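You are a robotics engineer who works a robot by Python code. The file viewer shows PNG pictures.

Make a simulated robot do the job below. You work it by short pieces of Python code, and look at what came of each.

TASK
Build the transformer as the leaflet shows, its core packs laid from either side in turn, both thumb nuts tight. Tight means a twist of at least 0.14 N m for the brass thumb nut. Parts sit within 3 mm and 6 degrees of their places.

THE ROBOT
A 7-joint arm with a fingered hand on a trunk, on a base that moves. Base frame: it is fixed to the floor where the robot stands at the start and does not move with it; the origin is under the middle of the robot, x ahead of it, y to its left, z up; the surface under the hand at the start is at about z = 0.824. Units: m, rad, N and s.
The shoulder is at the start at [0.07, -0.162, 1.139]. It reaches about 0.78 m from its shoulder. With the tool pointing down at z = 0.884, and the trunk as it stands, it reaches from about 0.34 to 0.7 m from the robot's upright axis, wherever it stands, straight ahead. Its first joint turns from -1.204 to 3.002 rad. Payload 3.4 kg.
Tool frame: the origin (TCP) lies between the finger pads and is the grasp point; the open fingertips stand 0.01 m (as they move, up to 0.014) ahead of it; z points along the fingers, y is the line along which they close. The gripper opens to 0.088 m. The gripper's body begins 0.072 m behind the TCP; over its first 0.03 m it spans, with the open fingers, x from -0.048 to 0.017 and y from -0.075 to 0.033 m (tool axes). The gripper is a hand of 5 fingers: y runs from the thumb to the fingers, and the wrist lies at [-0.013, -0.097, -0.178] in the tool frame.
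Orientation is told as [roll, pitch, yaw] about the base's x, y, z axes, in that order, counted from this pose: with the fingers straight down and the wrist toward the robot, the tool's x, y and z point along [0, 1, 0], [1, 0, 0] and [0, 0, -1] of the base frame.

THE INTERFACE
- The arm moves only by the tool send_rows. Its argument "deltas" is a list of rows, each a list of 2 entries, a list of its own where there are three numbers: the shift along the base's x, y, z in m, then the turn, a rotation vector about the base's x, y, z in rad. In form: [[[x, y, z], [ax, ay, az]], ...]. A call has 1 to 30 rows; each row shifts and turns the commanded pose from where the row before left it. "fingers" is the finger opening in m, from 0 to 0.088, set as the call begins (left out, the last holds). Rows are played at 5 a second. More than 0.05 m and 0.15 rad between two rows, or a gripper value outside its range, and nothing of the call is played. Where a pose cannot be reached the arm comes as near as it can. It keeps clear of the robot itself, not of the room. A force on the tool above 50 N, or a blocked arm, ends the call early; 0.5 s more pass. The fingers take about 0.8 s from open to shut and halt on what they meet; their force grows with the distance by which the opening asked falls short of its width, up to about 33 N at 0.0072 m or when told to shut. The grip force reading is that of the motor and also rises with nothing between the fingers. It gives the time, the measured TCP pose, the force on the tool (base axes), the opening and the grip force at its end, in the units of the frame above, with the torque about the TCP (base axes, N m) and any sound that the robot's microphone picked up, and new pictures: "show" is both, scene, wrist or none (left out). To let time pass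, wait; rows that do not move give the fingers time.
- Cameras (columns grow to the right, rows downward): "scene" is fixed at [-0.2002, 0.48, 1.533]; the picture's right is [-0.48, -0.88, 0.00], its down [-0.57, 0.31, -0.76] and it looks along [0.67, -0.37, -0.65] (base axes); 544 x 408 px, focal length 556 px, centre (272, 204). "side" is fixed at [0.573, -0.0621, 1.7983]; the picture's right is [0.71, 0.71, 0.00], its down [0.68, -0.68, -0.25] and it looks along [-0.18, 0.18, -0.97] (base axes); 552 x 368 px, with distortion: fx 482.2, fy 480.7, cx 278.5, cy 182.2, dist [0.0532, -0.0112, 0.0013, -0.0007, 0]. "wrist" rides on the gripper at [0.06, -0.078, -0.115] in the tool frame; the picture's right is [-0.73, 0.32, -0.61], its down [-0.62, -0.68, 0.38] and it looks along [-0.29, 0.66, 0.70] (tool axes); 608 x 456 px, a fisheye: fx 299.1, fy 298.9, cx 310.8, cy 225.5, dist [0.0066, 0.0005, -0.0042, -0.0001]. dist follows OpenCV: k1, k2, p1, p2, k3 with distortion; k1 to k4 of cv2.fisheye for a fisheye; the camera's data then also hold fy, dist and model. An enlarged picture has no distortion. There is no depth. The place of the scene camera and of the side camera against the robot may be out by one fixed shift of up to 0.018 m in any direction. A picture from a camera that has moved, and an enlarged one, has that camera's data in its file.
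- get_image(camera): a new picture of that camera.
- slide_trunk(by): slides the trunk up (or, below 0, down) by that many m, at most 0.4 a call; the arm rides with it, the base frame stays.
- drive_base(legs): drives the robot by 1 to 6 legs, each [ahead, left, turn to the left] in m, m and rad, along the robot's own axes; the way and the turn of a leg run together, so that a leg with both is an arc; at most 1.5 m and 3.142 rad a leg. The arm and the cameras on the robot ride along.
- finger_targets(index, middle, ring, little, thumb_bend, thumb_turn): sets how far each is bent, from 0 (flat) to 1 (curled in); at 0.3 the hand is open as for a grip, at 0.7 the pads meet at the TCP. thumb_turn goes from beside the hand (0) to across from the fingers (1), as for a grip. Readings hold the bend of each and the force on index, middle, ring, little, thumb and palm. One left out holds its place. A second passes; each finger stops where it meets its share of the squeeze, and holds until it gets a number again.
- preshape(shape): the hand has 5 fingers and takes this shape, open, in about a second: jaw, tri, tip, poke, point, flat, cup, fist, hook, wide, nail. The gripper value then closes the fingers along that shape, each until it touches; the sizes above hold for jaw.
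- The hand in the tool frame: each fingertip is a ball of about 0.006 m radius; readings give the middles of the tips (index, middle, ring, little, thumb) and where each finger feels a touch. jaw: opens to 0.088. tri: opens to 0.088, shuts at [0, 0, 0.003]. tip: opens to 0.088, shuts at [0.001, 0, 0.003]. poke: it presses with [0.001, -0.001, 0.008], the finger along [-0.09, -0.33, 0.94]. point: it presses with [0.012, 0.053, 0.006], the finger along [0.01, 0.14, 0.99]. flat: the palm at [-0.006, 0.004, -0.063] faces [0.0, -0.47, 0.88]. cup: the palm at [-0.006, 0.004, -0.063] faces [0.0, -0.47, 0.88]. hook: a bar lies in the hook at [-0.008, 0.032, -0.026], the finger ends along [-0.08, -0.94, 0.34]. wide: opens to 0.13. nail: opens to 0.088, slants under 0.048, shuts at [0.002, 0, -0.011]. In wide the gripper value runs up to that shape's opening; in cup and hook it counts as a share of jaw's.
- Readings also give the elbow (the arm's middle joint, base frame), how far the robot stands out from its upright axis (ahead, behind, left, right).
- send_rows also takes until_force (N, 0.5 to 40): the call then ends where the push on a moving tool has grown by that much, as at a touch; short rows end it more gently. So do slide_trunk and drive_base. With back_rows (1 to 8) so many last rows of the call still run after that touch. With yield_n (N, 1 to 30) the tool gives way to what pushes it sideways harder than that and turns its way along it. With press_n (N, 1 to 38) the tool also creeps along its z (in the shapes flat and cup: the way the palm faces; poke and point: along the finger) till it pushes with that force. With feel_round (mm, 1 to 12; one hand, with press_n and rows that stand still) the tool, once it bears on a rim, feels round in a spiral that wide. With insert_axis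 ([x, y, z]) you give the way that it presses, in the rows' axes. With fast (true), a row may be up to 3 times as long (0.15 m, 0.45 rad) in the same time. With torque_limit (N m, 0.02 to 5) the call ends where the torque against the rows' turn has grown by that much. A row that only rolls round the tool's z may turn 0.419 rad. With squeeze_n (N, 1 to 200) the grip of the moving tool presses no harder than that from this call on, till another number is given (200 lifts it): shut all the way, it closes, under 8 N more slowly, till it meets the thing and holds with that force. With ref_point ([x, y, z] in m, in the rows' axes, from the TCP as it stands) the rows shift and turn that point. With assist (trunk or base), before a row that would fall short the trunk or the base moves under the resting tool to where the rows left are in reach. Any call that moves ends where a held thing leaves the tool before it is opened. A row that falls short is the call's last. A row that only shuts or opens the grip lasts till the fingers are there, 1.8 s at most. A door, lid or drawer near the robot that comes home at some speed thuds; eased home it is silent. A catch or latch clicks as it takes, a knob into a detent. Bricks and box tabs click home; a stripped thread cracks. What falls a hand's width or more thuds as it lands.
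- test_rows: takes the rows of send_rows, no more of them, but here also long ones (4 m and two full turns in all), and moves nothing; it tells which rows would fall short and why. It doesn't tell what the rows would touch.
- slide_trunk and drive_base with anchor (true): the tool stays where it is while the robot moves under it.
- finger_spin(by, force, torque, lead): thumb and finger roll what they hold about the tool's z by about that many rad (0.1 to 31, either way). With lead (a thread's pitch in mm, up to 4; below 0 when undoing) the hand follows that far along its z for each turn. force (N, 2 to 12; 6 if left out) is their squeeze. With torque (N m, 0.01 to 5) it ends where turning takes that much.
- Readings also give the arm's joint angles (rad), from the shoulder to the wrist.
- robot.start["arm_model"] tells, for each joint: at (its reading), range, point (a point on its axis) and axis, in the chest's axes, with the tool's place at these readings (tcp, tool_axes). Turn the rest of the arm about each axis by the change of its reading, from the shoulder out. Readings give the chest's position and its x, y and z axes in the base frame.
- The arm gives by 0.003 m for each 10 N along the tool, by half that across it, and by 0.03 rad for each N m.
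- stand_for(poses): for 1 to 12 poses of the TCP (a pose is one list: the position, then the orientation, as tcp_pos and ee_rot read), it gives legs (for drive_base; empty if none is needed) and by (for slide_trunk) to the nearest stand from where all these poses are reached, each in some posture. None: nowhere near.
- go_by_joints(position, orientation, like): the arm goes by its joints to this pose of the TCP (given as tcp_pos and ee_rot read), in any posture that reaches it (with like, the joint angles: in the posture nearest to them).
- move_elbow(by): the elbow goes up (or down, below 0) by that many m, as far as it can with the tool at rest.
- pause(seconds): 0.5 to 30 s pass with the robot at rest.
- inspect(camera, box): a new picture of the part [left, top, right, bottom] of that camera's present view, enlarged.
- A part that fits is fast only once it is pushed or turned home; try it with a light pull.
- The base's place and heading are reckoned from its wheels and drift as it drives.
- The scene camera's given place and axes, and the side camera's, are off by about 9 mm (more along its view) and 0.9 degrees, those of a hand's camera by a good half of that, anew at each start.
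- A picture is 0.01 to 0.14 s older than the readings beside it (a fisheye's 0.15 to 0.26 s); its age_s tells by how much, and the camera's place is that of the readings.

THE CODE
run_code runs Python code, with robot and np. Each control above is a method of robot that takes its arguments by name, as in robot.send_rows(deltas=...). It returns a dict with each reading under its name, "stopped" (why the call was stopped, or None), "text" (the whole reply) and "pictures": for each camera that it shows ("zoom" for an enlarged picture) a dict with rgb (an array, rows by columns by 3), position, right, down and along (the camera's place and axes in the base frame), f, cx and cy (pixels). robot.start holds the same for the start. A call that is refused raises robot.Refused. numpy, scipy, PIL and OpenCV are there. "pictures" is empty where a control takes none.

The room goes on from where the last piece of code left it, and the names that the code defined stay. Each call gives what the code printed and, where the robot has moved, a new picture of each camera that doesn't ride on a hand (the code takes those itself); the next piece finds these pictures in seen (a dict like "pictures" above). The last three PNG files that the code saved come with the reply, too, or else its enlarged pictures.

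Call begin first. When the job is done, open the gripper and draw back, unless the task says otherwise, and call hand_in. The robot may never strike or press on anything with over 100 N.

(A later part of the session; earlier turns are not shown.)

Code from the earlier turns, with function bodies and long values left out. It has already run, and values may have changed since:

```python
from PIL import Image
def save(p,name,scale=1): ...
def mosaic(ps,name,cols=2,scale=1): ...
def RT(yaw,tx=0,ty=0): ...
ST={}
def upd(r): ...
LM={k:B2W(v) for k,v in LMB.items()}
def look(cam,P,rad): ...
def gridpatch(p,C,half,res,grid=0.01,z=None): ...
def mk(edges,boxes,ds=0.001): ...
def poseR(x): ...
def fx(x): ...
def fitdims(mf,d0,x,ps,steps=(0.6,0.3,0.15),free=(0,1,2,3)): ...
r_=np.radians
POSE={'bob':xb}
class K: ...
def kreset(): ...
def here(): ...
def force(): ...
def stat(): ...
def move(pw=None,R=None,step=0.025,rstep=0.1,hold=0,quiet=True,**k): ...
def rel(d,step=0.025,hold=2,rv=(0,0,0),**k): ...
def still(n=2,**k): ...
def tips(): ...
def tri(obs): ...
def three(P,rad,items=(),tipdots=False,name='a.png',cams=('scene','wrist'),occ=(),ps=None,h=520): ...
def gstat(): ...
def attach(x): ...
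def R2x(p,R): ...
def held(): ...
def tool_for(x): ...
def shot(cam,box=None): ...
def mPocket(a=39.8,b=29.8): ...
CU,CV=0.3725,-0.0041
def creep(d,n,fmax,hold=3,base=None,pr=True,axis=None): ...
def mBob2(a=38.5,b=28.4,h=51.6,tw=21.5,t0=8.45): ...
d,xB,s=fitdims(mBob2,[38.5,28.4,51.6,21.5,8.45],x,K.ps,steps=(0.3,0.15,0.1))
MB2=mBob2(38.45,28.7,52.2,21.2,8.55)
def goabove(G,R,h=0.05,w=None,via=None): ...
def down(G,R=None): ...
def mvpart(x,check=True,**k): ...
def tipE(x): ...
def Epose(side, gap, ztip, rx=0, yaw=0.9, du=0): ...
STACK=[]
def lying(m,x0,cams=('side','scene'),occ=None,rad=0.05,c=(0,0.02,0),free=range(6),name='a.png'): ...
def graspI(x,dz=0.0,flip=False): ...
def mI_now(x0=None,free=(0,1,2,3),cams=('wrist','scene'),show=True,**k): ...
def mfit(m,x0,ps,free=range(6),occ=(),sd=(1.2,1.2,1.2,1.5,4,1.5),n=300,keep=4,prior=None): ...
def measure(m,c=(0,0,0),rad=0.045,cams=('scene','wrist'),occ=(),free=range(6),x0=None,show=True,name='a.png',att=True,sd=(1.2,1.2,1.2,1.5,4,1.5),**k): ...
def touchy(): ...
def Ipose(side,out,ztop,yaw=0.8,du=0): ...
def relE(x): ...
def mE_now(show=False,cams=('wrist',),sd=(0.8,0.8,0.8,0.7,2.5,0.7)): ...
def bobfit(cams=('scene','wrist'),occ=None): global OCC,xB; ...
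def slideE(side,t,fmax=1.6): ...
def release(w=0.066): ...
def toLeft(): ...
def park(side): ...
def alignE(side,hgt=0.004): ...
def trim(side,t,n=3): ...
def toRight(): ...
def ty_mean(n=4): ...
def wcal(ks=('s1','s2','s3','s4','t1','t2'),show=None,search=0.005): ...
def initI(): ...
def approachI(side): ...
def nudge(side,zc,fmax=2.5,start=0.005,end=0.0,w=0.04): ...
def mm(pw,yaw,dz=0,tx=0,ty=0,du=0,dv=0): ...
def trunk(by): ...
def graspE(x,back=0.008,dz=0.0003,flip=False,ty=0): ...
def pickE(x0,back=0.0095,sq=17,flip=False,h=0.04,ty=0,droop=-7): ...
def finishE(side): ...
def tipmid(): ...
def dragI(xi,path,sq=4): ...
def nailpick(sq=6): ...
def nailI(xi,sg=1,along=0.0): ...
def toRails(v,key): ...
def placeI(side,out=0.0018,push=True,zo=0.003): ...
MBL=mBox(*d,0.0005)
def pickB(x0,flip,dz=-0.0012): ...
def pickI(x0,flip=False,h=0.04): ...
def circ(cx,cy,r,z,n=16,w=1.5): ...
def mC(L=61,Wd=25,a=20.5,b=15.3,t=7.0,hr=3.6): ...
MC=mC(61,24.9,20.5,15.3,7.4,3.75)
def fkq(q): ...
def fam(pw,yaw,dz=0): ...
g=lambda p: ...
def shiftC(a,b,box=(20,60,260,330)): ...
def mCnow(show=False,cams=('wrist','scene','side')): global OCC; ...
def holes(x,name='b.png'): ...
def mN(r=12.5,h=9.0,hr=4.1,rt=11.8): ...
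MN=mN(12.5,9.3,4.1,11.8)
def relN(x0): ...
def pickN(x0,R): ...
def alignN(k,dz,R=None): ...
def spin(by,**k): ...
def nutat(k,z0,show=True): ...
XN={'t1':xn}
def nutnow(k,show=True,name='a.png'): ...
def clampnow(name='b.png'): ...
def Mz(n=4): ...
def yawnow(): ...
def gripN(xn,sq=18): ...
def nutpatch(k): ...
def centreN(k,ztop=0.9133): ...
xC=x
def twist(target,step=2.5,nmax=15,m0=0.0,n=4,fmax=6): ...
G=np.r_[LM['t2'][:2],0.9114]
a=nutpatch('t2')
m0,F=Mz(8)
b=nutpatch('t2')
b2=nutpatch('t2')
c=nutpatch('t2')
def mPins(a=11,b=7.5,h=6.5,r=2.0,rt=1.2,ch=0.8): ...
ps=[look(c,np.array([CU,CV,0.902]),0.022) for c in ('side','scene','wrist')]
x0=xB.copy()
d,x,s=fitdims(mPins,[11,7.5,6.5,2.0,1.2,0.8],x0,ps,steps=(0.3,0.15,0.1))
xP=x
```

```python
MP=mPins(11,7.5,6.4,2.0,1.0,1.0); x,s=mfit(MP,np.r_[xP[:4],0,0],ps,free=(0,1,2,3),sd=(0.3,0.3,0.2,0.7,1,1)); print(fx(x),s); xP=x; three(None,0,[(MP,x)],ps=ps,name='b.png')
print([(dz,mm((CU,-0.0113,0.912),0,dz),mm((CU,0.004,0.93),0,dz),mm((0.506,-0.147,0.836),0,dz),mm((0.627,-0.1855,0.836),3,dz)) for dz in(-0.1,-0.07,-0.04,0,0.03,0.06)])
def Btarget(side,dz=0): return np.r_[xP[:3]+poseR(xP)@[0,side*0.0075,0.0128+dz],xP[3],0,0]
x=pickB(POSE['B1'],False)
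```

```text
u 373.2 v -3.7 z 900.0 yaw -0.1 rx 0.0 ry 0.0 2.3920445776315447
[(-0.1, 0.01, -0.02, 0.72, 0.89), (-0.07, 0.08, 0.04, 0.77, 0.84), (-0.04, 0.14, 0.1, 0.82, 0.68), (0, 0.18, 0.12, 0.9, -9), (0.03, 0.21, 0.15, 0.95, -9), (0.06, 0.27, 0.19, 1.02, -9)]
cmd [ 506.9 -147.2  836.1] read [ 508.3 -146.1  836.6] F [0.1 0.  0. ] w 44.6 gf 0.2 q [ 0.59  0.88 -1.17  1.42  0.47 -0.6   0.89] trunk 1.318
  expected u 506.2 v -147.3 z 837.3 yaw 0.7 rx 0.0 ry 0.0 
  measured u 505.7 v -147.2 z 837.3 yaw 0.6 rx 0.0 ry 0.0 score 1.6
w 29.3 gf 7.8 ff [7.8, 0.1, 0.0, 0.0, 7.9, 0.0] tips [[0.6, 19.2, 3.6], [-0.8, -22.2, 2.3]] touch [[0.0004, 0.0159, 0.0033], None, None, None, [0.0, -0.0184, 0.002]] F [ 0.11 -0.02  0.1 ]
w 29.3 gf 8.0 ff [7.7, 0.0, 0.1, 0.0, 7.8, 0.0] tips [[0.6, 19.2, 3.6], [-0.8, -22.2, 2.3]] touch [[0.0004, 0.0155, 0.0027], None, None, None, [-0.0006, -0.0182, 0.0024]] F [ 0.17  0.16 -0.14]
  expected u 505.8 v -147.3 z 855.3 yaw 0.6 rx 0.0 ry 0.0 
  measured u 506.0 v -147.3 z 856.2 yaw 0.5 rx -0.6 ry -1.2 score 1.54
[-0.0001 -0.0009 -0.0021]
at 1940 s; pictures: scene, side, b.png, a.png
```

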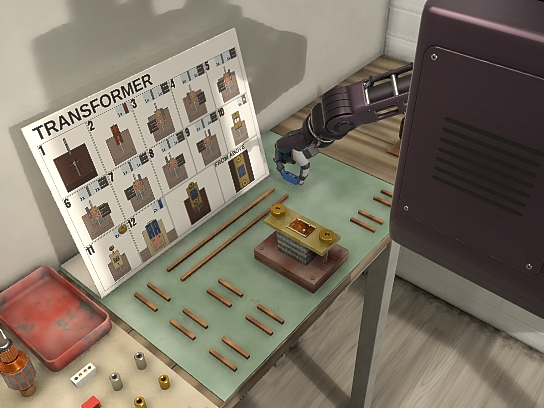

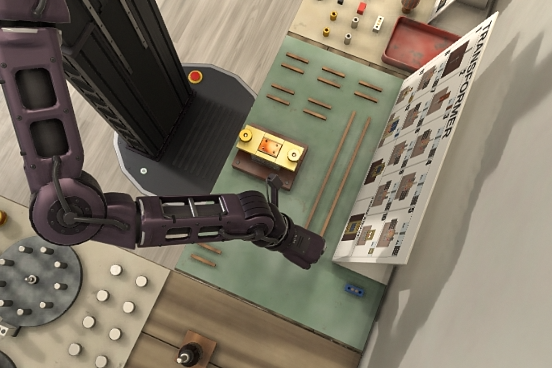

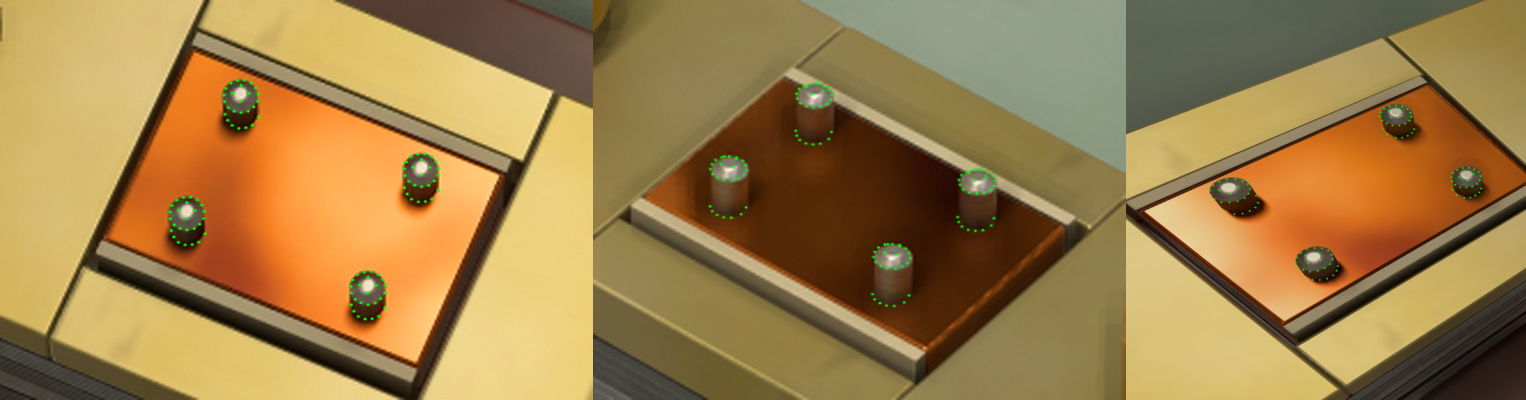

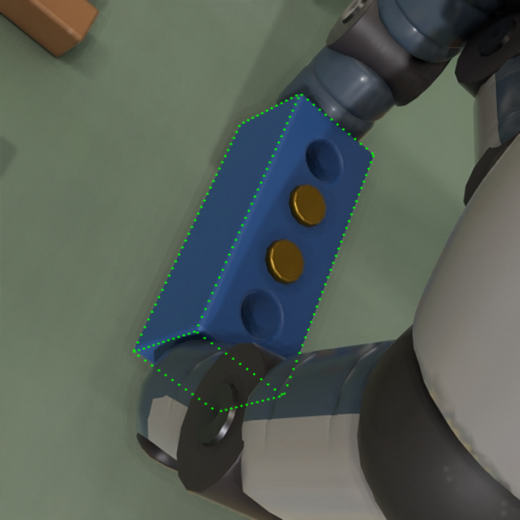

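```python
rel((0,0,0.04),step=0.012,hold=0); trunk(0.04)
mvpart([0.43,-0.10,0.945,0]); mvpart(Btarget(-1,0.03),step=0.015); mvpart(Btarget(-1,0.0095),step=0.005,hold=4,quiet=False); gstat()
def blocknow(side,show=True,cams=('wrist','scene')):
    wcal(ks=('s1','s2','s3','s4'))
    x=measure(MBL,(0,0,-0.008),0.028,cams=cams,sd=(0.6,0.6,0.6,1,2,1),show=False)
    T=Btarget(side); print('  holes - pin feet',[((x[:3]+poseR(x)@[s*0.011,0,-0.0128]-(T[:3]+poseR(T)@[s*0.011,0,-0.0128]))*1e3).round(1).tolist() for s in(1,-1)],'hp',(K.hp*1e3).round(1))
    if show: three(None,0,[(MBL,x),(MP,xP)],ps=K.ps)
    return x
x=blocknow(-1)
```

```text
trunk 1.3558
cmd [374.1 -11.2 920.1] read [374.3 -11.4 919.8] F [-0.1  0.2  0.2] w 28.7 gf 8.3 q [ 0.36  0.88 -1.18  2.13  0.05 -1.19  1.3 ] trunk 1.359
w 28.7 gf 8.3 ff [8.2, 0.0, 0.0, 0.0, 8.3, 0.0] tips [[0.4, 19.2, 2.7], [-2.6, -22.4, 1.8]] touch [[-0.0008, 0.0157, 0.0033], None, None, None, [-0.0026, -0.0176, 0.0022]] F [-0.09  0.15  0.17]
  wcal ['s1', 's3'] res [0.02 0.03] true-cmd [-1.1 -0.3 -0.3] [-0.02  0.04  0.02]
  expected u 373.3 v -11.3 z 922.2 yaw -0.1 rx -0.0 ry 0.0 
  measured u 372.0 v -11.9 z 922.3 yaw 1.4 rx -0.6 ry 1.4 score 1.72
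  holes - pin feet [[-1.5, -0.6, 9.2], [-1.5, -1.1, 9.8]] hp [-0.7 -2.2 -2.1]
at 1947 s; pictures: scene, side, a.png
```

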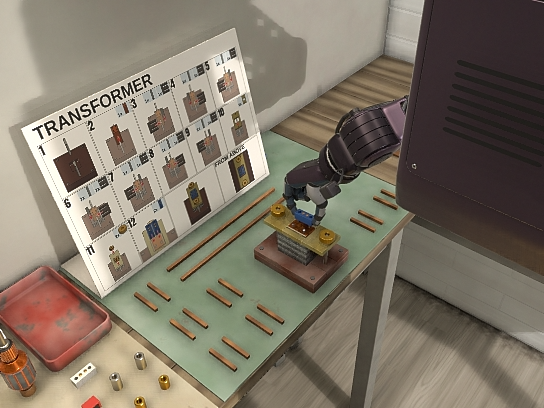

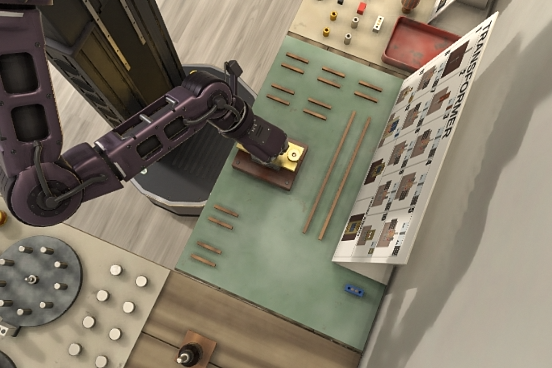

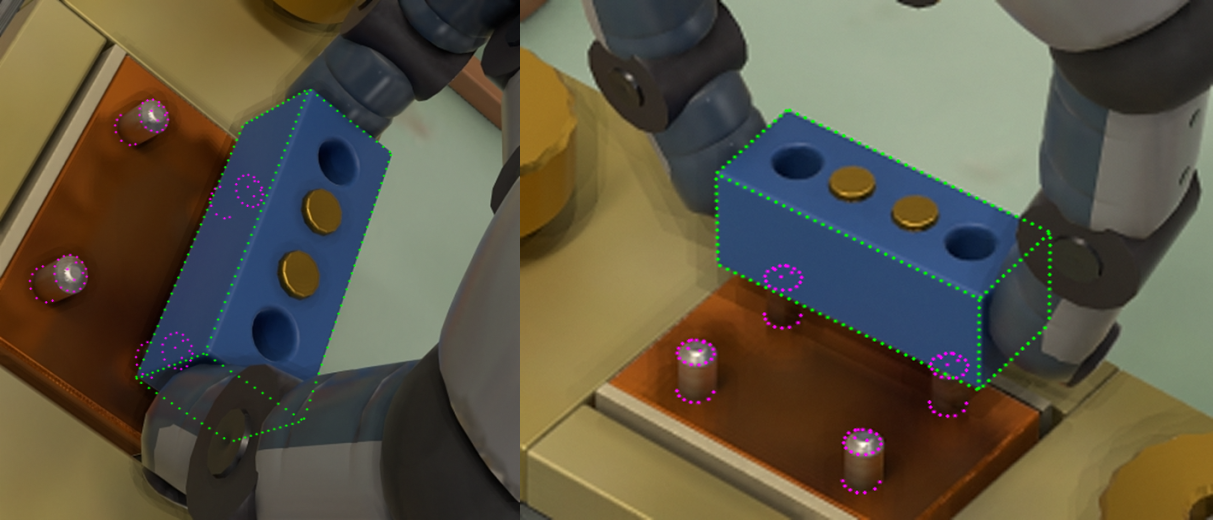

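```python
mvpart(Btarget(-1,0.0078),step=0.002,hold=4); x=blocknow(-1,False)
mvpart(Btarget(-1,0.007),step=0.002,hold=3); F0=force()
hit=creep((0,0,-0.0008),10,3.0,hold=3,base=F0); print(hit); gstat(); x=blocknow(-1)
```

```text
wcal ['s1', 's3'] res [0.06 0.09] true-cmd [-1.1 -0.2  0.6] [0.01 0.01 0.09]
  expected u 372.8 v -11.4 z 920.6 yaw -0.0 rx 0.0 ry 0.0 
  measured u 372.8 v -11.2 z 921.5 yaw -0.3 rx 0.2 ry -0.5 score 1.76
  holes - pin feet [[-0.3, -0.0, 8.9], [-0.3, 0.1, 8.7]] hp [-0.5 -2.2 -3. ]
    [375.1 -11.  915.9] dF [-0.8 -0.6  1.4] ff [7.0, 8.1]
    [375.1 -11.  915.1] dF [-0.5 -0.3  1.8] ff [7.2, 8.2]
    [375.1 -11.  914.3] dF [-0.9 -0.3  1.4] ff [7.3, 8.3]
    [375.1 -11.  913.5] dF [-1.3 -0.   2.2] ff [7.1, 8.5]
    [375.1 -11.  912.7] dF [-1.2 -0.7  3.8] ff [7.1, 8.9]
True
w 28.9 gf 7.9 ff [7.1, 0.1, 0.0, 0.1, 8.9, 0.0] tips [[0.3, 19.1, 2.8], [0.3, -23.3, 2.3]] touch [[-0.0004, 0.0159, 0.0037], None, None, None, [-0.0008, -0.0181, 0.0018]] F [-1.5  -0.67  3.99]
  wcal ['s1', 's3'] res [0.14 0.12] true-cmd [-0.   0.2  2. ] [ 0.04 -0.06 -0.05]
  expected u 372.9 v -11.4 z 915.7 yaw -0.1 rx 0.0 ry -0.0 
  measured u 374.0 v -10.3 z 918.1 yaw -1.4 rx -4.0 ry 0.2 score 1.81
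  holes - pin feet [[0.8, -0.3, 5.3], [0.8, 0.2, 5.4]] hp [ 0.7 -1.1 -5.4]
at 1954 s; pictures: scene, side, a.png
```

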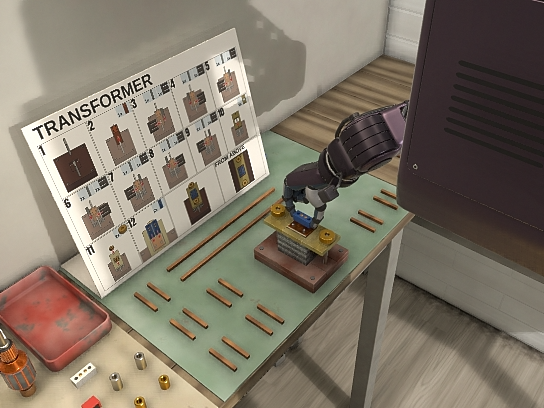

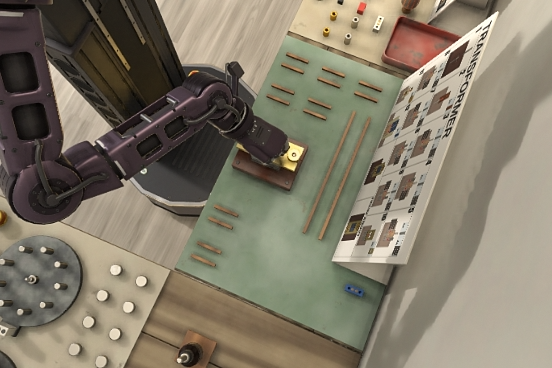

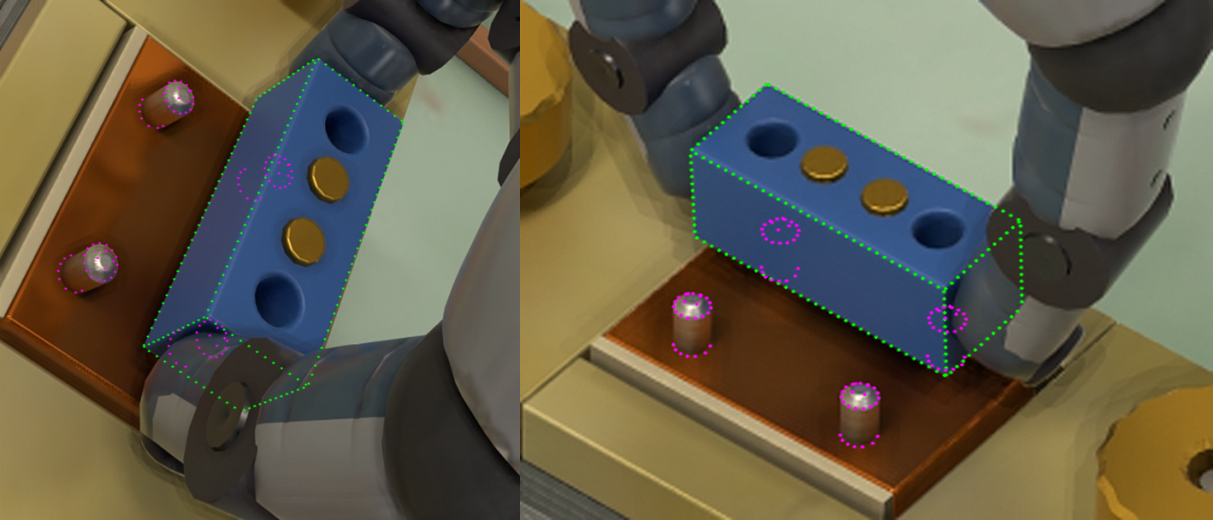

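```python
for d in [(-0.0006,-0.0002,0.0003),(-0.0006,-0.0002,0)]:
    rel(d,hold=3,free=False); print((here()*1e3).round(1),(force()-F0).round(1))
x=blocknow(-1)
```

```text
[374.5 -11.2 913. ] [-0.4  0.   0.3]
[373.9 -11.4 913. ] [ 0.6  0.  -0.5]
  wcal ['s1', 's3'] res [0.05 0.03] true-cmd [ 0.2 -0.3  0.6] [ 0.   -0.03 -0.04]
  expected u 372.8 v -10.7 z 918.4 yaw -1.4 rx -4.0 ry 0.2 
  measured u 373.6 v -11.6 z 915.9 yaw -0.3 rx -0.4 ry 1.7 score 1.74
  holes - pin feet [[0.0, -0.6, 2.9], [0.1, -0.5, 3.5]] hp [-0.2 -0.3 -3. ]
at 1956 s; pictures: scene, side, a.png
```

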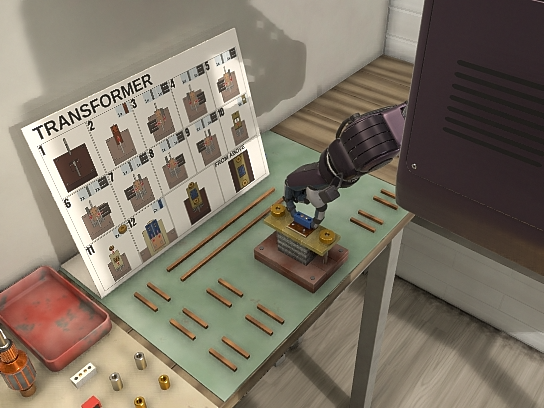

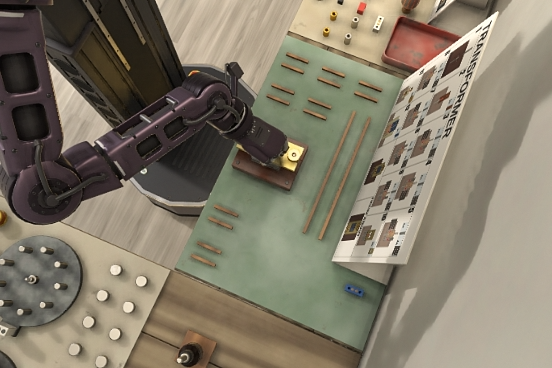

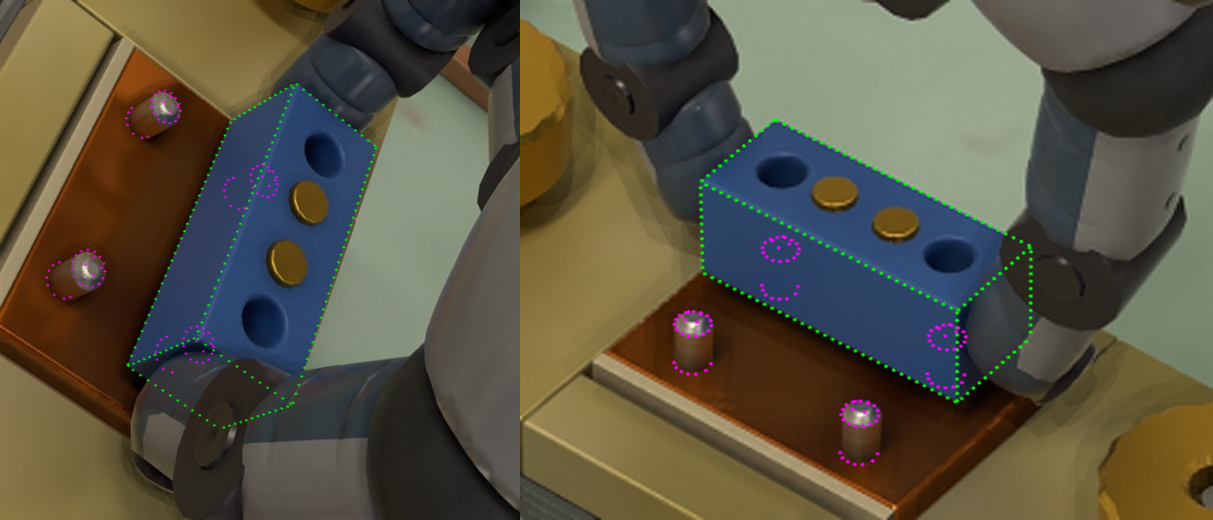

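```python
rel((0,0.0002,0),hold=0,free=False); hit=creep((0,0,-0.0007),11,8.0,hold=3,base=F0); print(hit); gstat(); x=blocknow(-1)
```

```text
[373.9 -11.2 912.3] dF [ 0.  -0.1 -0. ] ff [7.4, 7.7]
    [373.9 -11.2 911.6] dF [ 0.4  0.  -0.5] ff [7.8, 8.2]
    [373.9 -11.2 910.9] dF [ 0.3 -0.3 -0.2] ff [7.8, 8.1]
    [373.9 -11.2 910.2] dF [ 1.  -0.4  1.1] ff [8.6, 8.1]
  NOTE ['heard: snap']
    [373.9 -11.2 909.5] dF [ 0.6 -0.4  3.3] ff [8.5, 8.5]
    [373.9 -11.2 908.8] dF [ 0.5 -1.   2.7] ff [8.4, 8.3]
    [373.9 -11.2 908.1] dF [ 0.1 -0.9  4.1] ff [8.9, 8.7]
    [373.9 -11.2 907.4] dF [ 0.9 -0.6  5. ] ff [9.2, 8.7]
    [373.9 -11.2 906.7] dF [ 1.3 -0.5  4.6] ff [9.3, 8.6]
    [373.9 -11.2 906. ] dF [ 0.4 -0.7  6.7] ff [9.0, 9.1]
    [373.9 -11.2 905.3] dF [ 0.9 -0.8  6.8] ff [9.4, 9.1]
False
w 28.8 gf 8.3 ff [9.4, 0.0, 0.0, 0.1, 9.1, 0.0] tips [[-0.4, 18.9, 4.0], [0.6, -22.0, 2.5]] touch [[0.0001, 0.0169, 0.0032], None, None, None, [-0.0008, -0.0183, 0.0024]] F [ 0.62 -0.71  6.94]
  wcal ['s1', 's3'] res [0.23 0.2 ] true-cmd [-0.  -0.4  3.4] [ 0.06 -0.11 -0.09]
  expected u 373.6 v -11.4 z 908.2 yaw -0.3 rx -0.4 ry 1.7 
  measured u 373.0 v -11.0 z 913.3 yaw -1.5 rx -0.9 ry 0.6 score 1.75
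  holes - pin feet [[-0.3, -0.2, 0.5], [-0.3, 0.3, 0.7]] hp [ 0.3 -0.9 -8.1]
at 1966 s; pictures: scene, side, a.png
```

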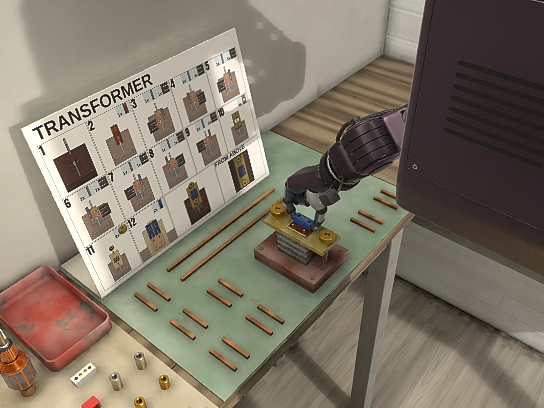

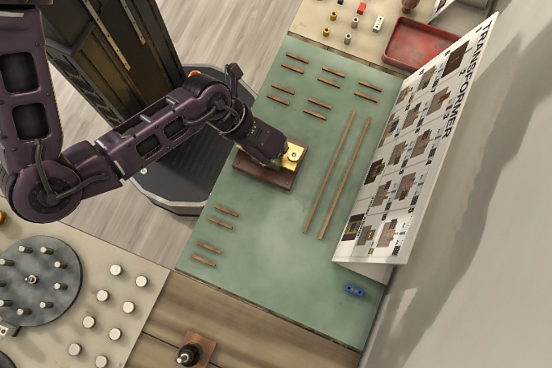

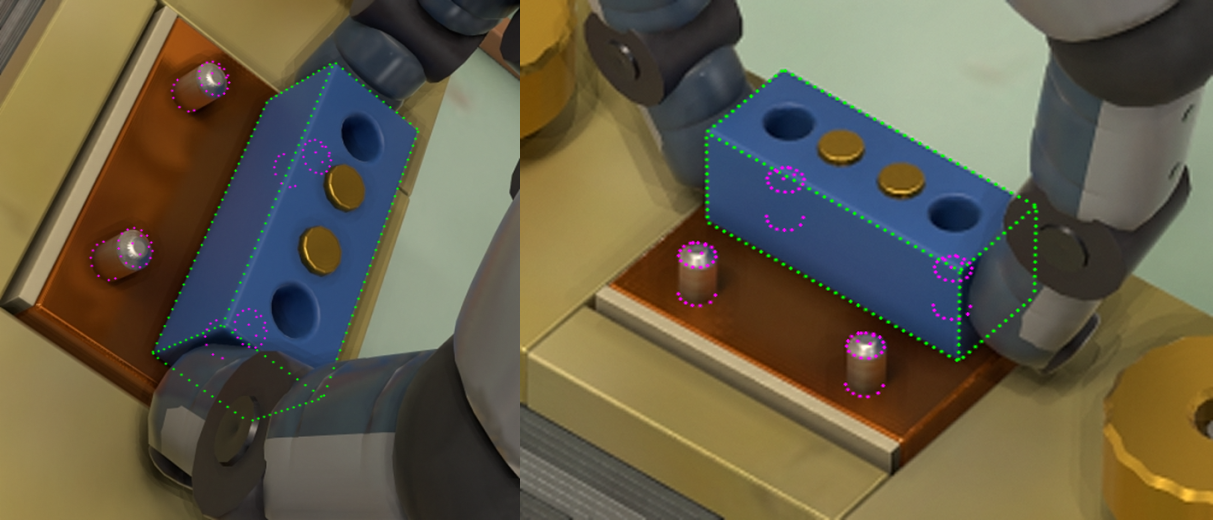

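```python
def pulltest(fp=1.8):
    for i in range(14):
        rel((0,0,0.0005),hold=3,free=False); F=force()-F0; print('   ',round(here()[2]*1e3,1),F.round(1))
        if F[2]<-fp: break
    x=blocknow(SIDE); 
    for i in range(5):
        if (force()-F0)[2]>-0.3: break
        rel((0,0,-0.0005),hold=3,free=False)
    return x
SIDE=-1; rel((0,0,0.002),step=0.001,hold=2,free=False); x=pulltest(); release(0.039); rel((0,0,0.04),step=0.008,hold=2); kreset()
move((0.43,-0.10,0.96),RT(5),hold=3,quiet=False); wcal(ks=('s1','s2','s3','s4'))
xBR=measure(MBL,(0,0,-0.008),0.028,x0=Btarget(-1,0.0004),cams=('side','scene','wrist'),att=False,sd=(0.5,0.5,0.5,1,1,1),name='b.png')
```

```text
907.8 [1.  0.1 3.6]
    908.3 [1.5 0.1 4. ]
    908.8 [0.9 0.3 3.4]
    909.3 [1.3 0.3 1.8]
    909.8 [0.3 0.2 1.3]
    910.3 [0.8 0.3 0.2]
    910.8 [ 0.9  0.4 -1.4]
    911.3 [ 0.5 -0.3 -1.8]
    911.8 [ 0.   0.1 -2.2]
  wcal ['s1', 's3'] res [0.04 0.03] true-cmd [ 0.2 -0.4 -0.3] [-0.01  0.   -0.04]
  expected u 373.0 v -11.0 z 919.8 yaw -1.5 rx -0.9 ry 0.6 
  measured u 374.1 v -11.7 z 913.5 yaw -1.2 rx -0.9 ry 0.9 score 1.7
  holes - pin feet [[0.6, -0.9, 0.5], [0.6, -0.4, 0.9]] hp [-0.5  0.1 -1.7]
w 38.6 gf 0.1 ff [0.0, 0.1, 0.1, 0.0, 0.0, 0.0] tips [[-1.0, 25.6, 3.5], [-0.4, -25.8, 3.1]] touch None F [ 0.08 -0.19  0.18]
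cmd [ 429.9 -100.5  959.9] read [ 429.9 -101.   959.8] F [ 0.4 -0.3  0.2] w 38.6 gf 0.1 q [ 0.5   1.12 -1.11  2.04  0.36 -0.89  1.07] trunk 1.359
  wcal ['s2', 's4'] res [0.13 0.09] true-cmd [ 0.1 -1.3  1.2] [-0.03  0.01 -0.06]
  expected u 373.2 v -11.2 z 913.2 yaw -0.1 rx 0.0 ry 0.0 
  measured u 373.2 v -11.4 z 913.2 yaw -1.3 rx -1.4 ry -0.2 score 1.94
at 1984 s; pictures: scene, side, a.png, b.png
```

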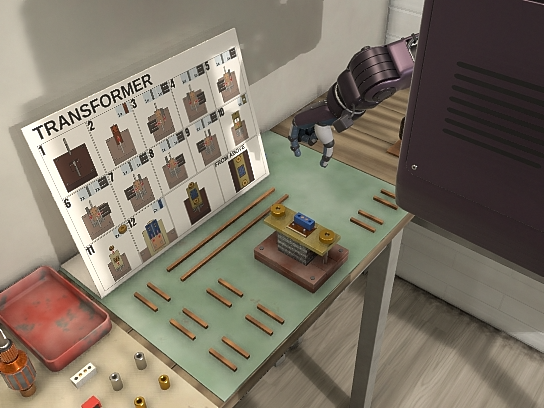

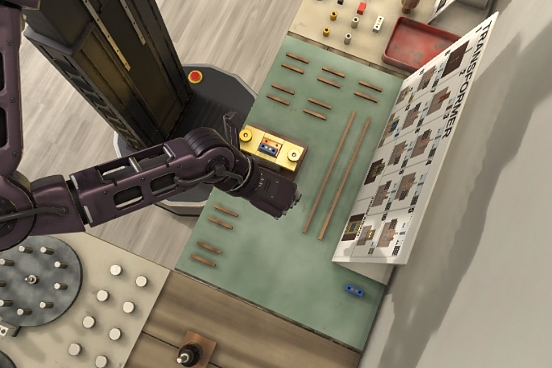

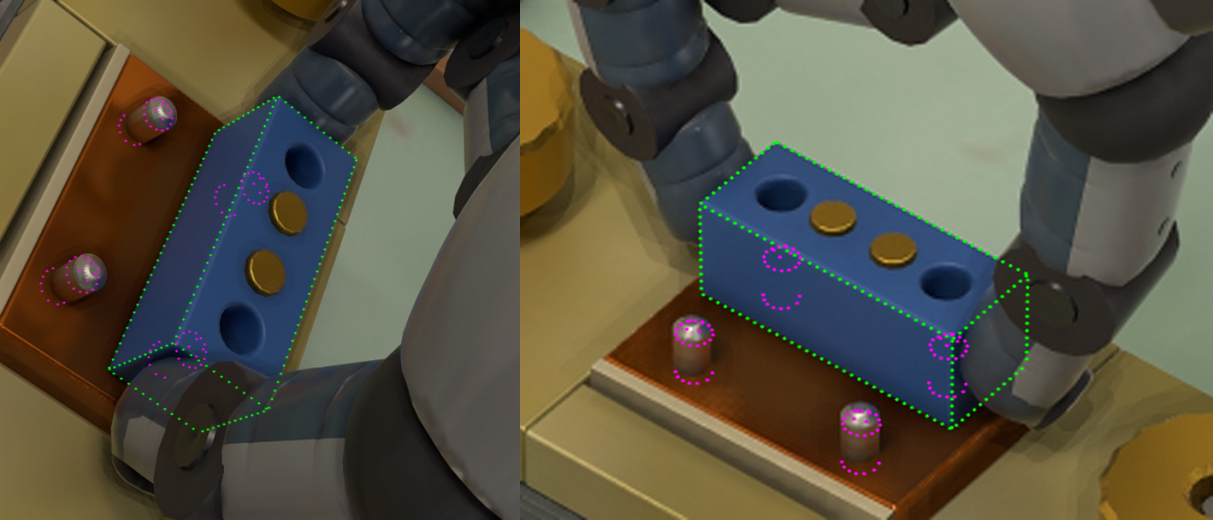

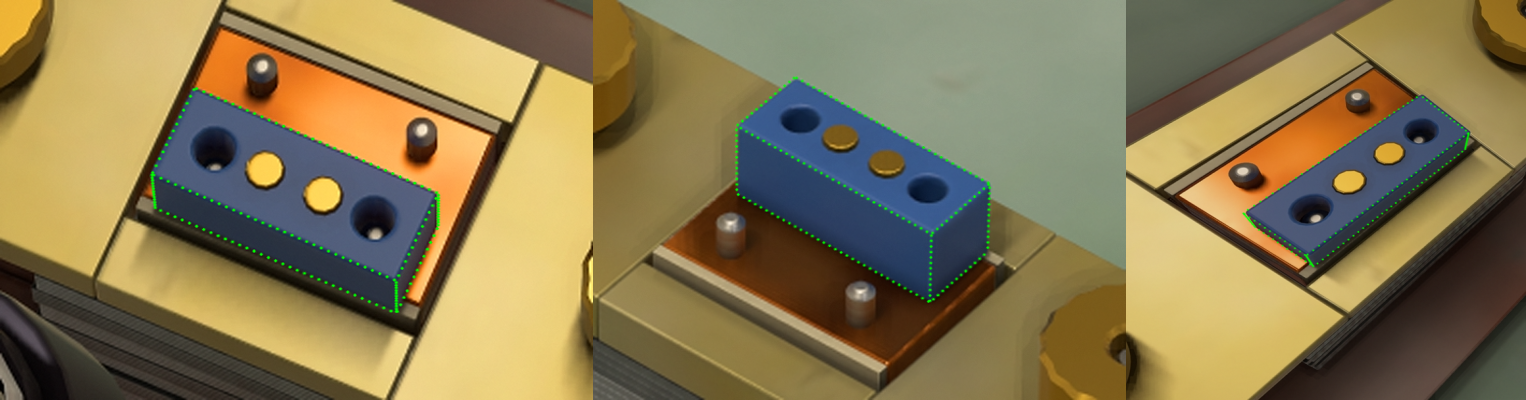

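```python
OCC=[(MB2,xB),(MC,xC),(MN,XN['t1']),(MN,XN['t2']),(MBL,xBR)]+STACK
ps=[look(c,np.array([CU,CV,0.902]),0.022) for c in ('side','scene','wrist')]
x,s=mfit(MP,xP,ps,free=(0,1,3),sd=(0.3,0.3,0.2,0.7,1,1),occ=[(MBL,xBR)]); print(fx(x),s); xP2=x
p=look('side',np.array([0.62,-0.17,0.83]),0.09); im=gridpatch(p,np.array([0.62,-0.17,0.825]),0.08,0.00025); Image.fromarray(im).save('a.png')
trunk(-0.125); move((0.50,-0.20,0.93),RT(3),hold=0) if False else None
stat()
```

```text
u 373.2 v -4.1 z 900.0 yaw 0.4 rx 0.0 ry 0.0 2.433545878396857
trunk 1.2329
cmd [ 429.9 -101.7  836. ] read [ 429.9 -101.7  836. ] F [ 0.2 -0.2 -0.4] w 38.6 gf 0.1 q [ 0.53  1.13 -1.16  2.04  0.35 -0.89  1.09] trunk 1.233
at 1986 s; pictures: scene, side, a.png
```

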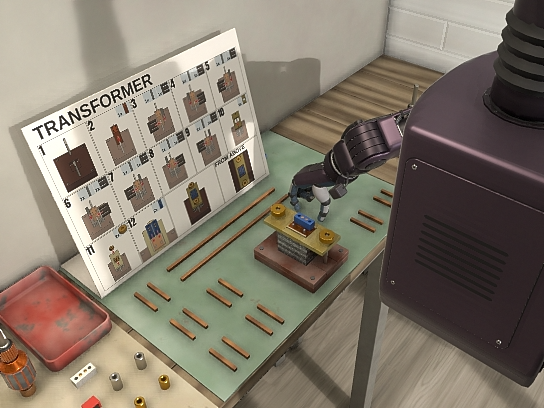

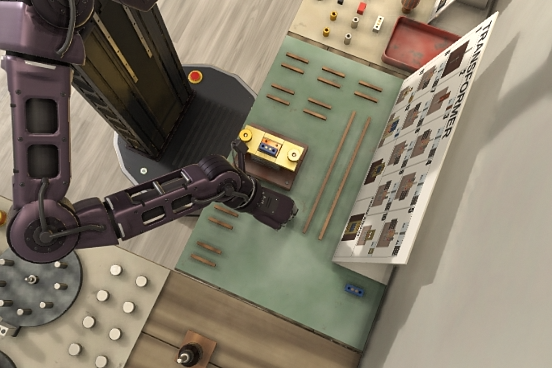

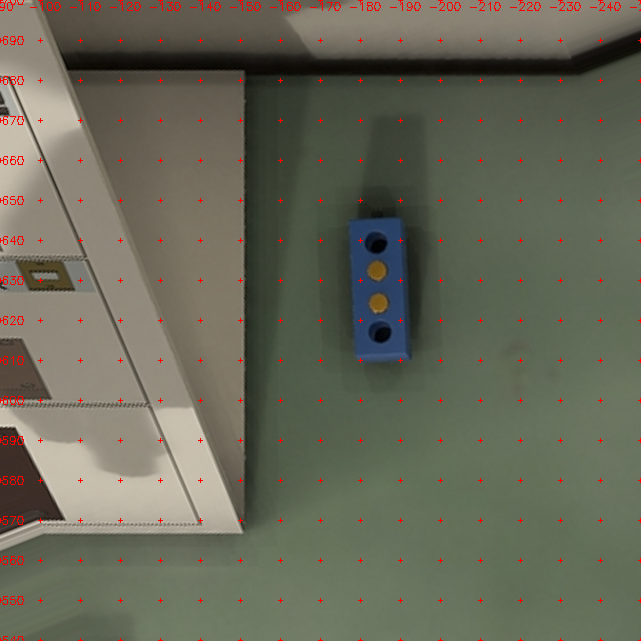

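```python
rel((0,-0.01,0.07),step=0.015,hold=0); move((0.54,-0.21,0.93),RT(3),step=0.02,fingers=0.045); move((0.61,-0.20,0.945),RT(3),step=0.015,hold=1,quiet=False)
x0=POSE['B2']; G,R=graspI(x0,dz=-0.0008); goabove(G,R,0.06); stat(); goabove(G,R,0.03); still(3); stat()
x=measure(MBL,(0,0,-0.005),0.03,cams=('wrist',),x0=x0,free=(0,1,3),att=False,sd=(0.8,0.8,0.8,0.5,1,1)); save(shot('wrist'),'b.png',1.5)
```

```text
cmd [ 610.2 -200.1  944.6] read [ 610.8 -200.2  943.6] F [-0.1  0.1 -0.3] w 44.5 gf 0.1 q [ 1.02  0.92 -1.03  1.29  1.07 -0.94  0.27] trunk 1.233
cmd [ 627.7 -185.3  896.5] read [ 627.9 -184.9  896.9] F [-0.2  0.2  0.7] w 44.5 gf 0.1 q [ 1.    0.8  -1.09  1.14  1.03 -0.83  0.26] trunk 1.233
cmd [ 627.5 -185.5  866.1] read [ 626.3 -186.2  864.8] F [-0.4  0.2 -0.1] w 44.5 gf 0.1 q [ 0.95  0.77 -1.09  1.06  1.03 -0.76  0.23] trunk 1.233
  expected u 627.2 v -185.5 z 837.2 yaw 2.6 rx 0.0 ry 0.0 
  measured u 628.3 v -185.2 z 837.2 yaw 2.4 rx 0.0 ry 0.0 score 1.31
at 1994 s; pictures: scene, side, a.png, b.png
```

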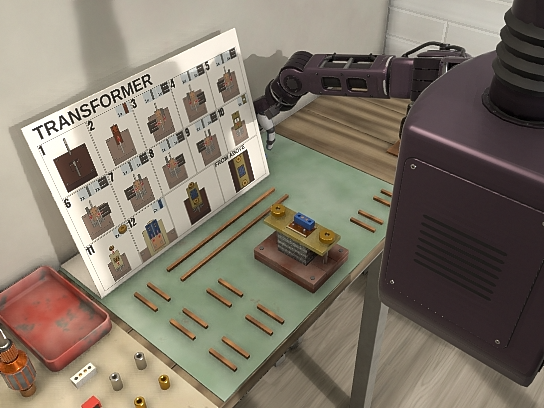

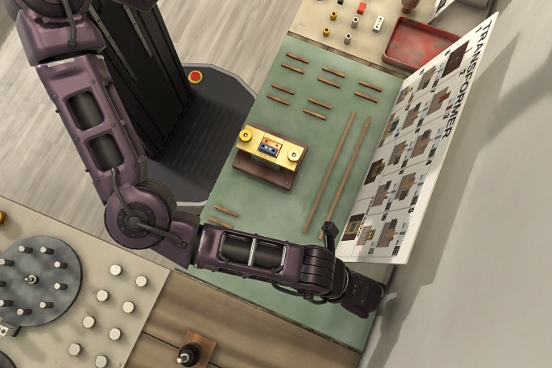

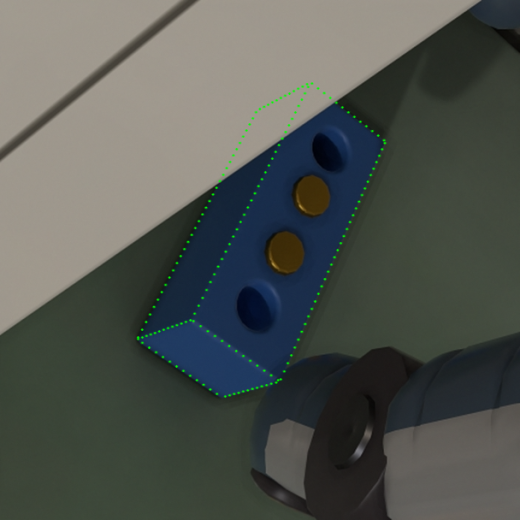

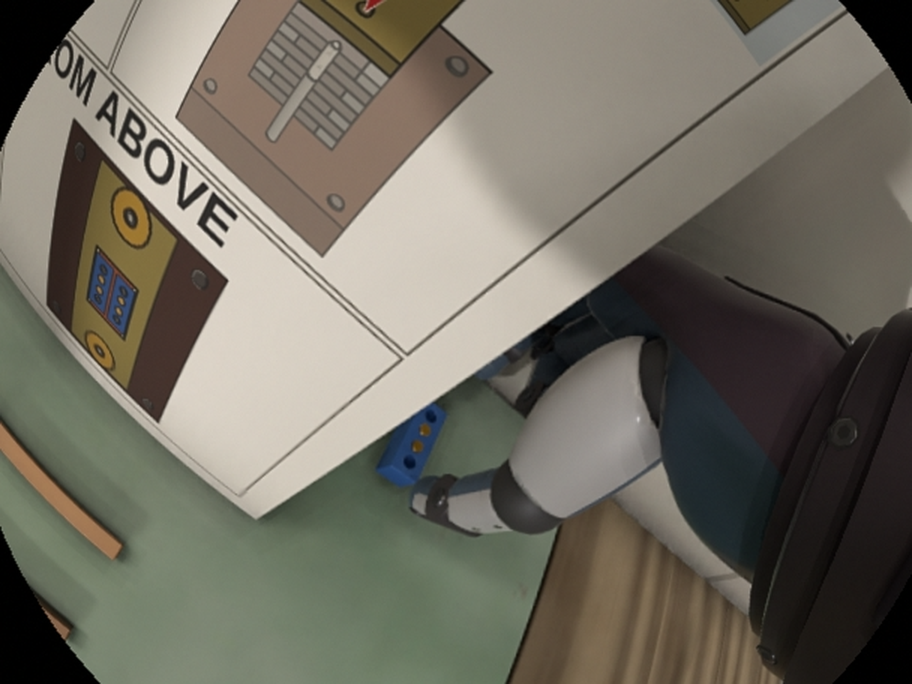

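```python
G,R=graspI(np.r_[0.6275,-0.1854,0.8372,r_(2.5),0,0],dz=-0.0008); down(G); attach(np.r_[0.6275,-0.1854,0.8372,r_(2.5),0,0])
still(3,fingers=0.040); still(7,fingers=0.0,squeeze_n=8)
if ST['stopped']: still(4,fingers=0.0,squeeze_n=8)
gstat(); rel((0,0,0.015),step=0.003,hold=2); gstat(); assert 0.026<ST['grip_width']<0.035
rel((-0.01,-0.012,0.03),step=0.01,hold=0); move((0.53,-0.20,0.90),step=0.015,hold=4,quiet=False); gstat()
K.dct=None; x=measure(MBL,(0,0,-0.005),0.03,cams=('wrist',),sd=(0.8,0.8,0.8,1,3,1)); print(K.hp)
```

```text
cmd [ 628.  -185.3  836.8] read [ 628.  -184.5  839.3] F [-0.2  0.2 -0. ] w 44.5 gf 0.0 q [ 0.92  0.71 -1.09  0.95  1.05 -0.69  0.17] trunk 1.233
w 27.5 gf 8.0 ff [7.2, 0.0, 0.0, 0.1, 7.2, 0.0] tips [[-0.6, 19.7, 3.0], [-0.5, -22.4, 3.3]] touch [[0.0002, 0.0157, 0.0041], None, None, None, [0.0005, -0.0175, 0.0038]] F [-0.13 -0.03 -0.02]
w 27.5 gf 8.3 ff [7.2, 0.0, 0.0, 0.0, 7.2, 0.0] tips [[-0.6, 19.7, 3.0], [-0.5, -22.4, 3.3]] touch [[-0.0004, 0.0165, 0.0036], None, None, None, [-0.0006, -0.0186, 0.0031]] F [ 0.31 -0.05  0.03]
cmd [ 530.  -200.1  900. ] read [ 529.6 -201.   900.4] F [-0.2  0.  -0. ] w 27.5 gf 7.8 q [ 0.8   1.13 -1.06  1.64  0.92 -0.81  0.54] trunk 1.233
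w 27.5 gf 7.8 ff [7.3, 0.0, 0.0, 0.0, 7.2, 0.1] tips [[-0.1, 18.8, 2.6], [-0.5, -22.4, 3.3]] touch [[-0.0003, 0.0164, 0.0027], None, None, None, [-0.0001, -0.0178, 0.0033]] F [-0.18  0.05 -0.01]
  expected u 529.5 v -200.3 z 900.5 yaw 2.5 rx 0.0 ry 0.0 
  measured u 529.4 v -200.2 z 900.0 yaw 2.9 rx -0.5 ry -0.6 score 1.49
[-0.0001 -0.0006  0.0001]
at 2006 s; pictures: scene, side, a.png
```

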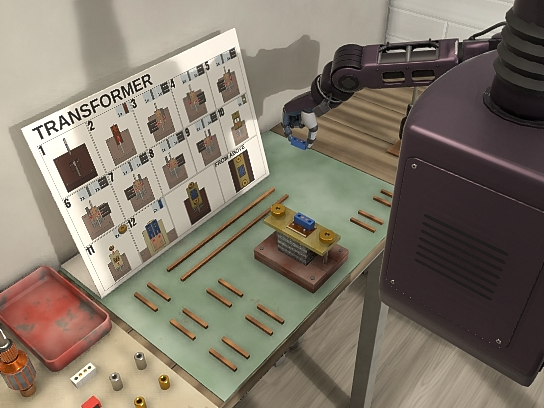

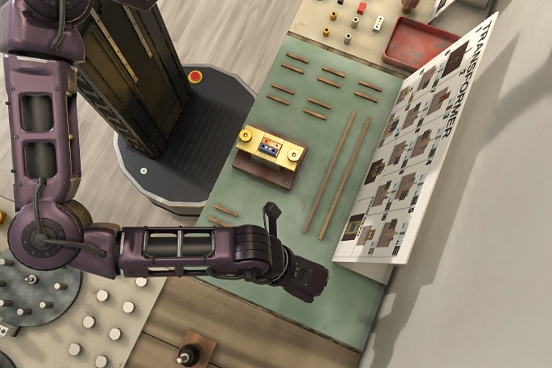

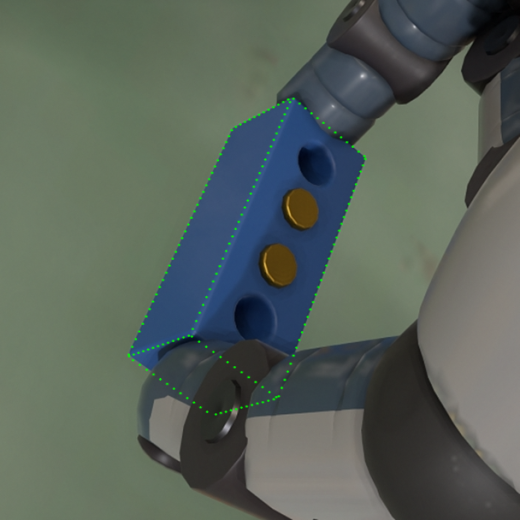

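```python
trunk(0.125); xP=np.r_[(xP[:4]+xP2[:4])/2,0,0]; xP[:2]=xP2[:2]; xP[2]=0.9003; print(fx(xP))
mvpart([0.45,-0.10,0.96,0],step=0.02); mvpart(Btarget(1,0.032),step=0.015); mvpart(Btarget(1,0.017),step=0.005,hold=4,quiet=False); gstat()
x=blocknow(1,False); mvpart(Btarget(1,0.0095),step=0.003,hold=4); x=blocknow(1)
```

```text
trunk 1.357
u 373.2 v -4.1 z 900.3 yaw 0.2 rx 0.0 ry 0.0
cmd [373.8   3.5 929.7] read [374.1   3.5 928.5] F [-0.2 -0.1 -0.1] w 27.5 gf 7.9 q [ 0.35  0.84 -1.16  2.15  0.03 -1.26  1.28] trunk 1.36
w 27.5 gf 7.9 ff [7.1, 0.0, 0.1, 0.1, 7.2, 0.1] tips [[-0.1, 18.8, 2.6], [-0.5, -22.4, 3.3]] touch [[-0.0003, 0.0165, 0.0024], None, None, None, [-0.0005, -0.0176, 0.0028]] F [-0.22 -0.11 -0.07]
  wcal ['s1', 's3'] res [0.03 0.02] true-cmd [-0.2  0.4 -0.1] [0.01 0.01 0.04]
  expected u 373.2 v 3.4 z 929.7 yaw 0.2 rx 0.0 ry 0.0 
  measured u 372.9 v 3.8 z 929.3 yaw 0.1 rx 0.2 ry 0.4 score 1.54
  holes - pin feet [[-0.3, 0.4, 16.1], [-0.3, 0.4, 16.3]] hp [ 0.3 -0.9  0.4]
  wcal ['s1', 's3'] res [0.04 0.04] true-cmd [-0.2  0.3 -0. ] [0.01 0.01 0.06]
  expected u 373.3 v 3.4 z 922.8 yaw 0.2 rx 0.0 ry 0.0 
  measured u 373.5 v 3.6 z 923.7 yaw -0.6 rx 0.2 ry 1.3 score 1.57
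  holes - pin feet [[0.1, 0.1, 10.3], [0.1, 0.4, 10.8]] hp [ 0.5 -0.7 -0.4]
at 2016 s; pictures: scene, side, a.png
```

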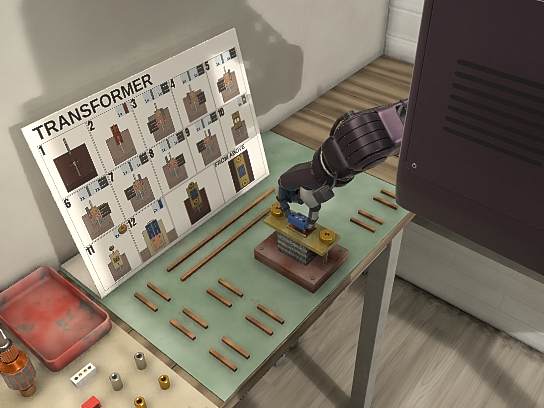

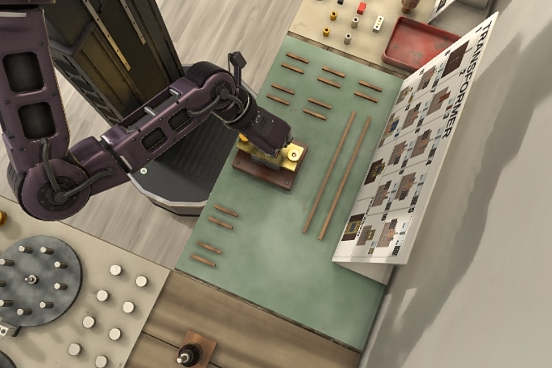

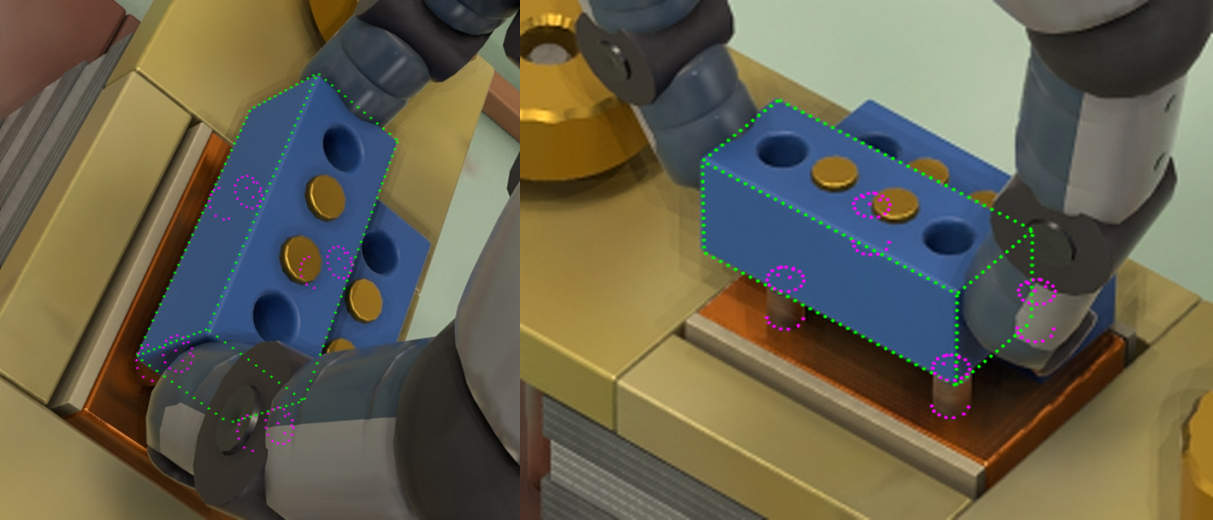

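```python
rel((-0.0001,-0.0002,-0.002),step=0.001,hold=3,free=False); F0=force(); F0=np.array([-0.1,0,0.0])
hit=creep((0,0,-0.0008),14,3.0,hold=3,base=F0); print(hit); gstat(); x=blocknow(1)
```

```text
[374.1   3.  920.5] dF [-0.1 -0.4 -0.1] ff [7.1, 7.3]
    [374.1   3.  919.7] dF [ 0.2  0.3 -0. ] ff [7.1, 7.1]
    [374.1   3.  918.9] dF [ 0.2 -0.  -0.2] ff [7.1, 7.3]
    [374.1   3.  918.1] dF [0.4 0.2 0.2] ff [7.1, 7.2]
    [374.1   3.  917.3] dF [-0.1 -0.3 -0.5] ff [7.6, 8.2]
    [374.1   3.  916.5] dF [-0.4 -0.   0. ] ff [7.1, 7.7]
    [374.1   3.  915.7] dF [-0.3 -0.  -0.2] ff [7.5, 7.9]
    [374.1   3.  914.9] dF [0.3 0.  0. ] ff [7.3, 7.8]
    [374.1   3.  914.1] dF [-0.5 -0.2 -0.2] ff [7.3, 7.9]
    [374.1   3.  913.3] dF [ 0.1 -0.1 -0.1] ff [7.6, 7.6]
    [374.1   3.  912.5] dF [ 0.2 -0.3  1.4] ff [7.8, 7.7]
    [374.1   3.  911.7] dF [ 0.4 -0.4  1.4] ff [7.7, 7.8]
  NOTE ['heard: snap']
    [374.1   3.  910.9] dF [0.4 0.  2.6] ff [7.7, 8.3]
    [374.1   3.  910.1] dF [-0.3  0.8  4.7] ff [8.0, 8.5]
True
w 29.1 gf 8.4 ff [8.0, 0.1, 0.0, 0.0, 8.5, 0.0] tips [[-0.1, 18.8, 2.6], [0.6, -21.4, 2.1]] touch [[-0.0005, 0.0164, 0.0029], None, None, None, [-0.0002, -0.0178, 0.0024]] F [-0.41  0.79  4.69]
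  wcal ['s1', 's3'] res [0.12 0.12] true-cmd [-0.1  0.2  1.1] [ 0.02 -0.01  0.14]
  expected u 373.4 v 3.4 z 910.5 yaw -0.6 rx 0.2 ry 1.3 
  measured u 372.6 v 4.0 z 913.7 yaw -0.8 rx -0.8 ry 0.6 score 1.63
  holes - pin feet [[-0.7, 0.2, 0.5], [-0.7, 0.6, 0.7]] hp [ 1.1 -1.5 -3.6]
at 2030 s; pictures: scene, side, a.png
```

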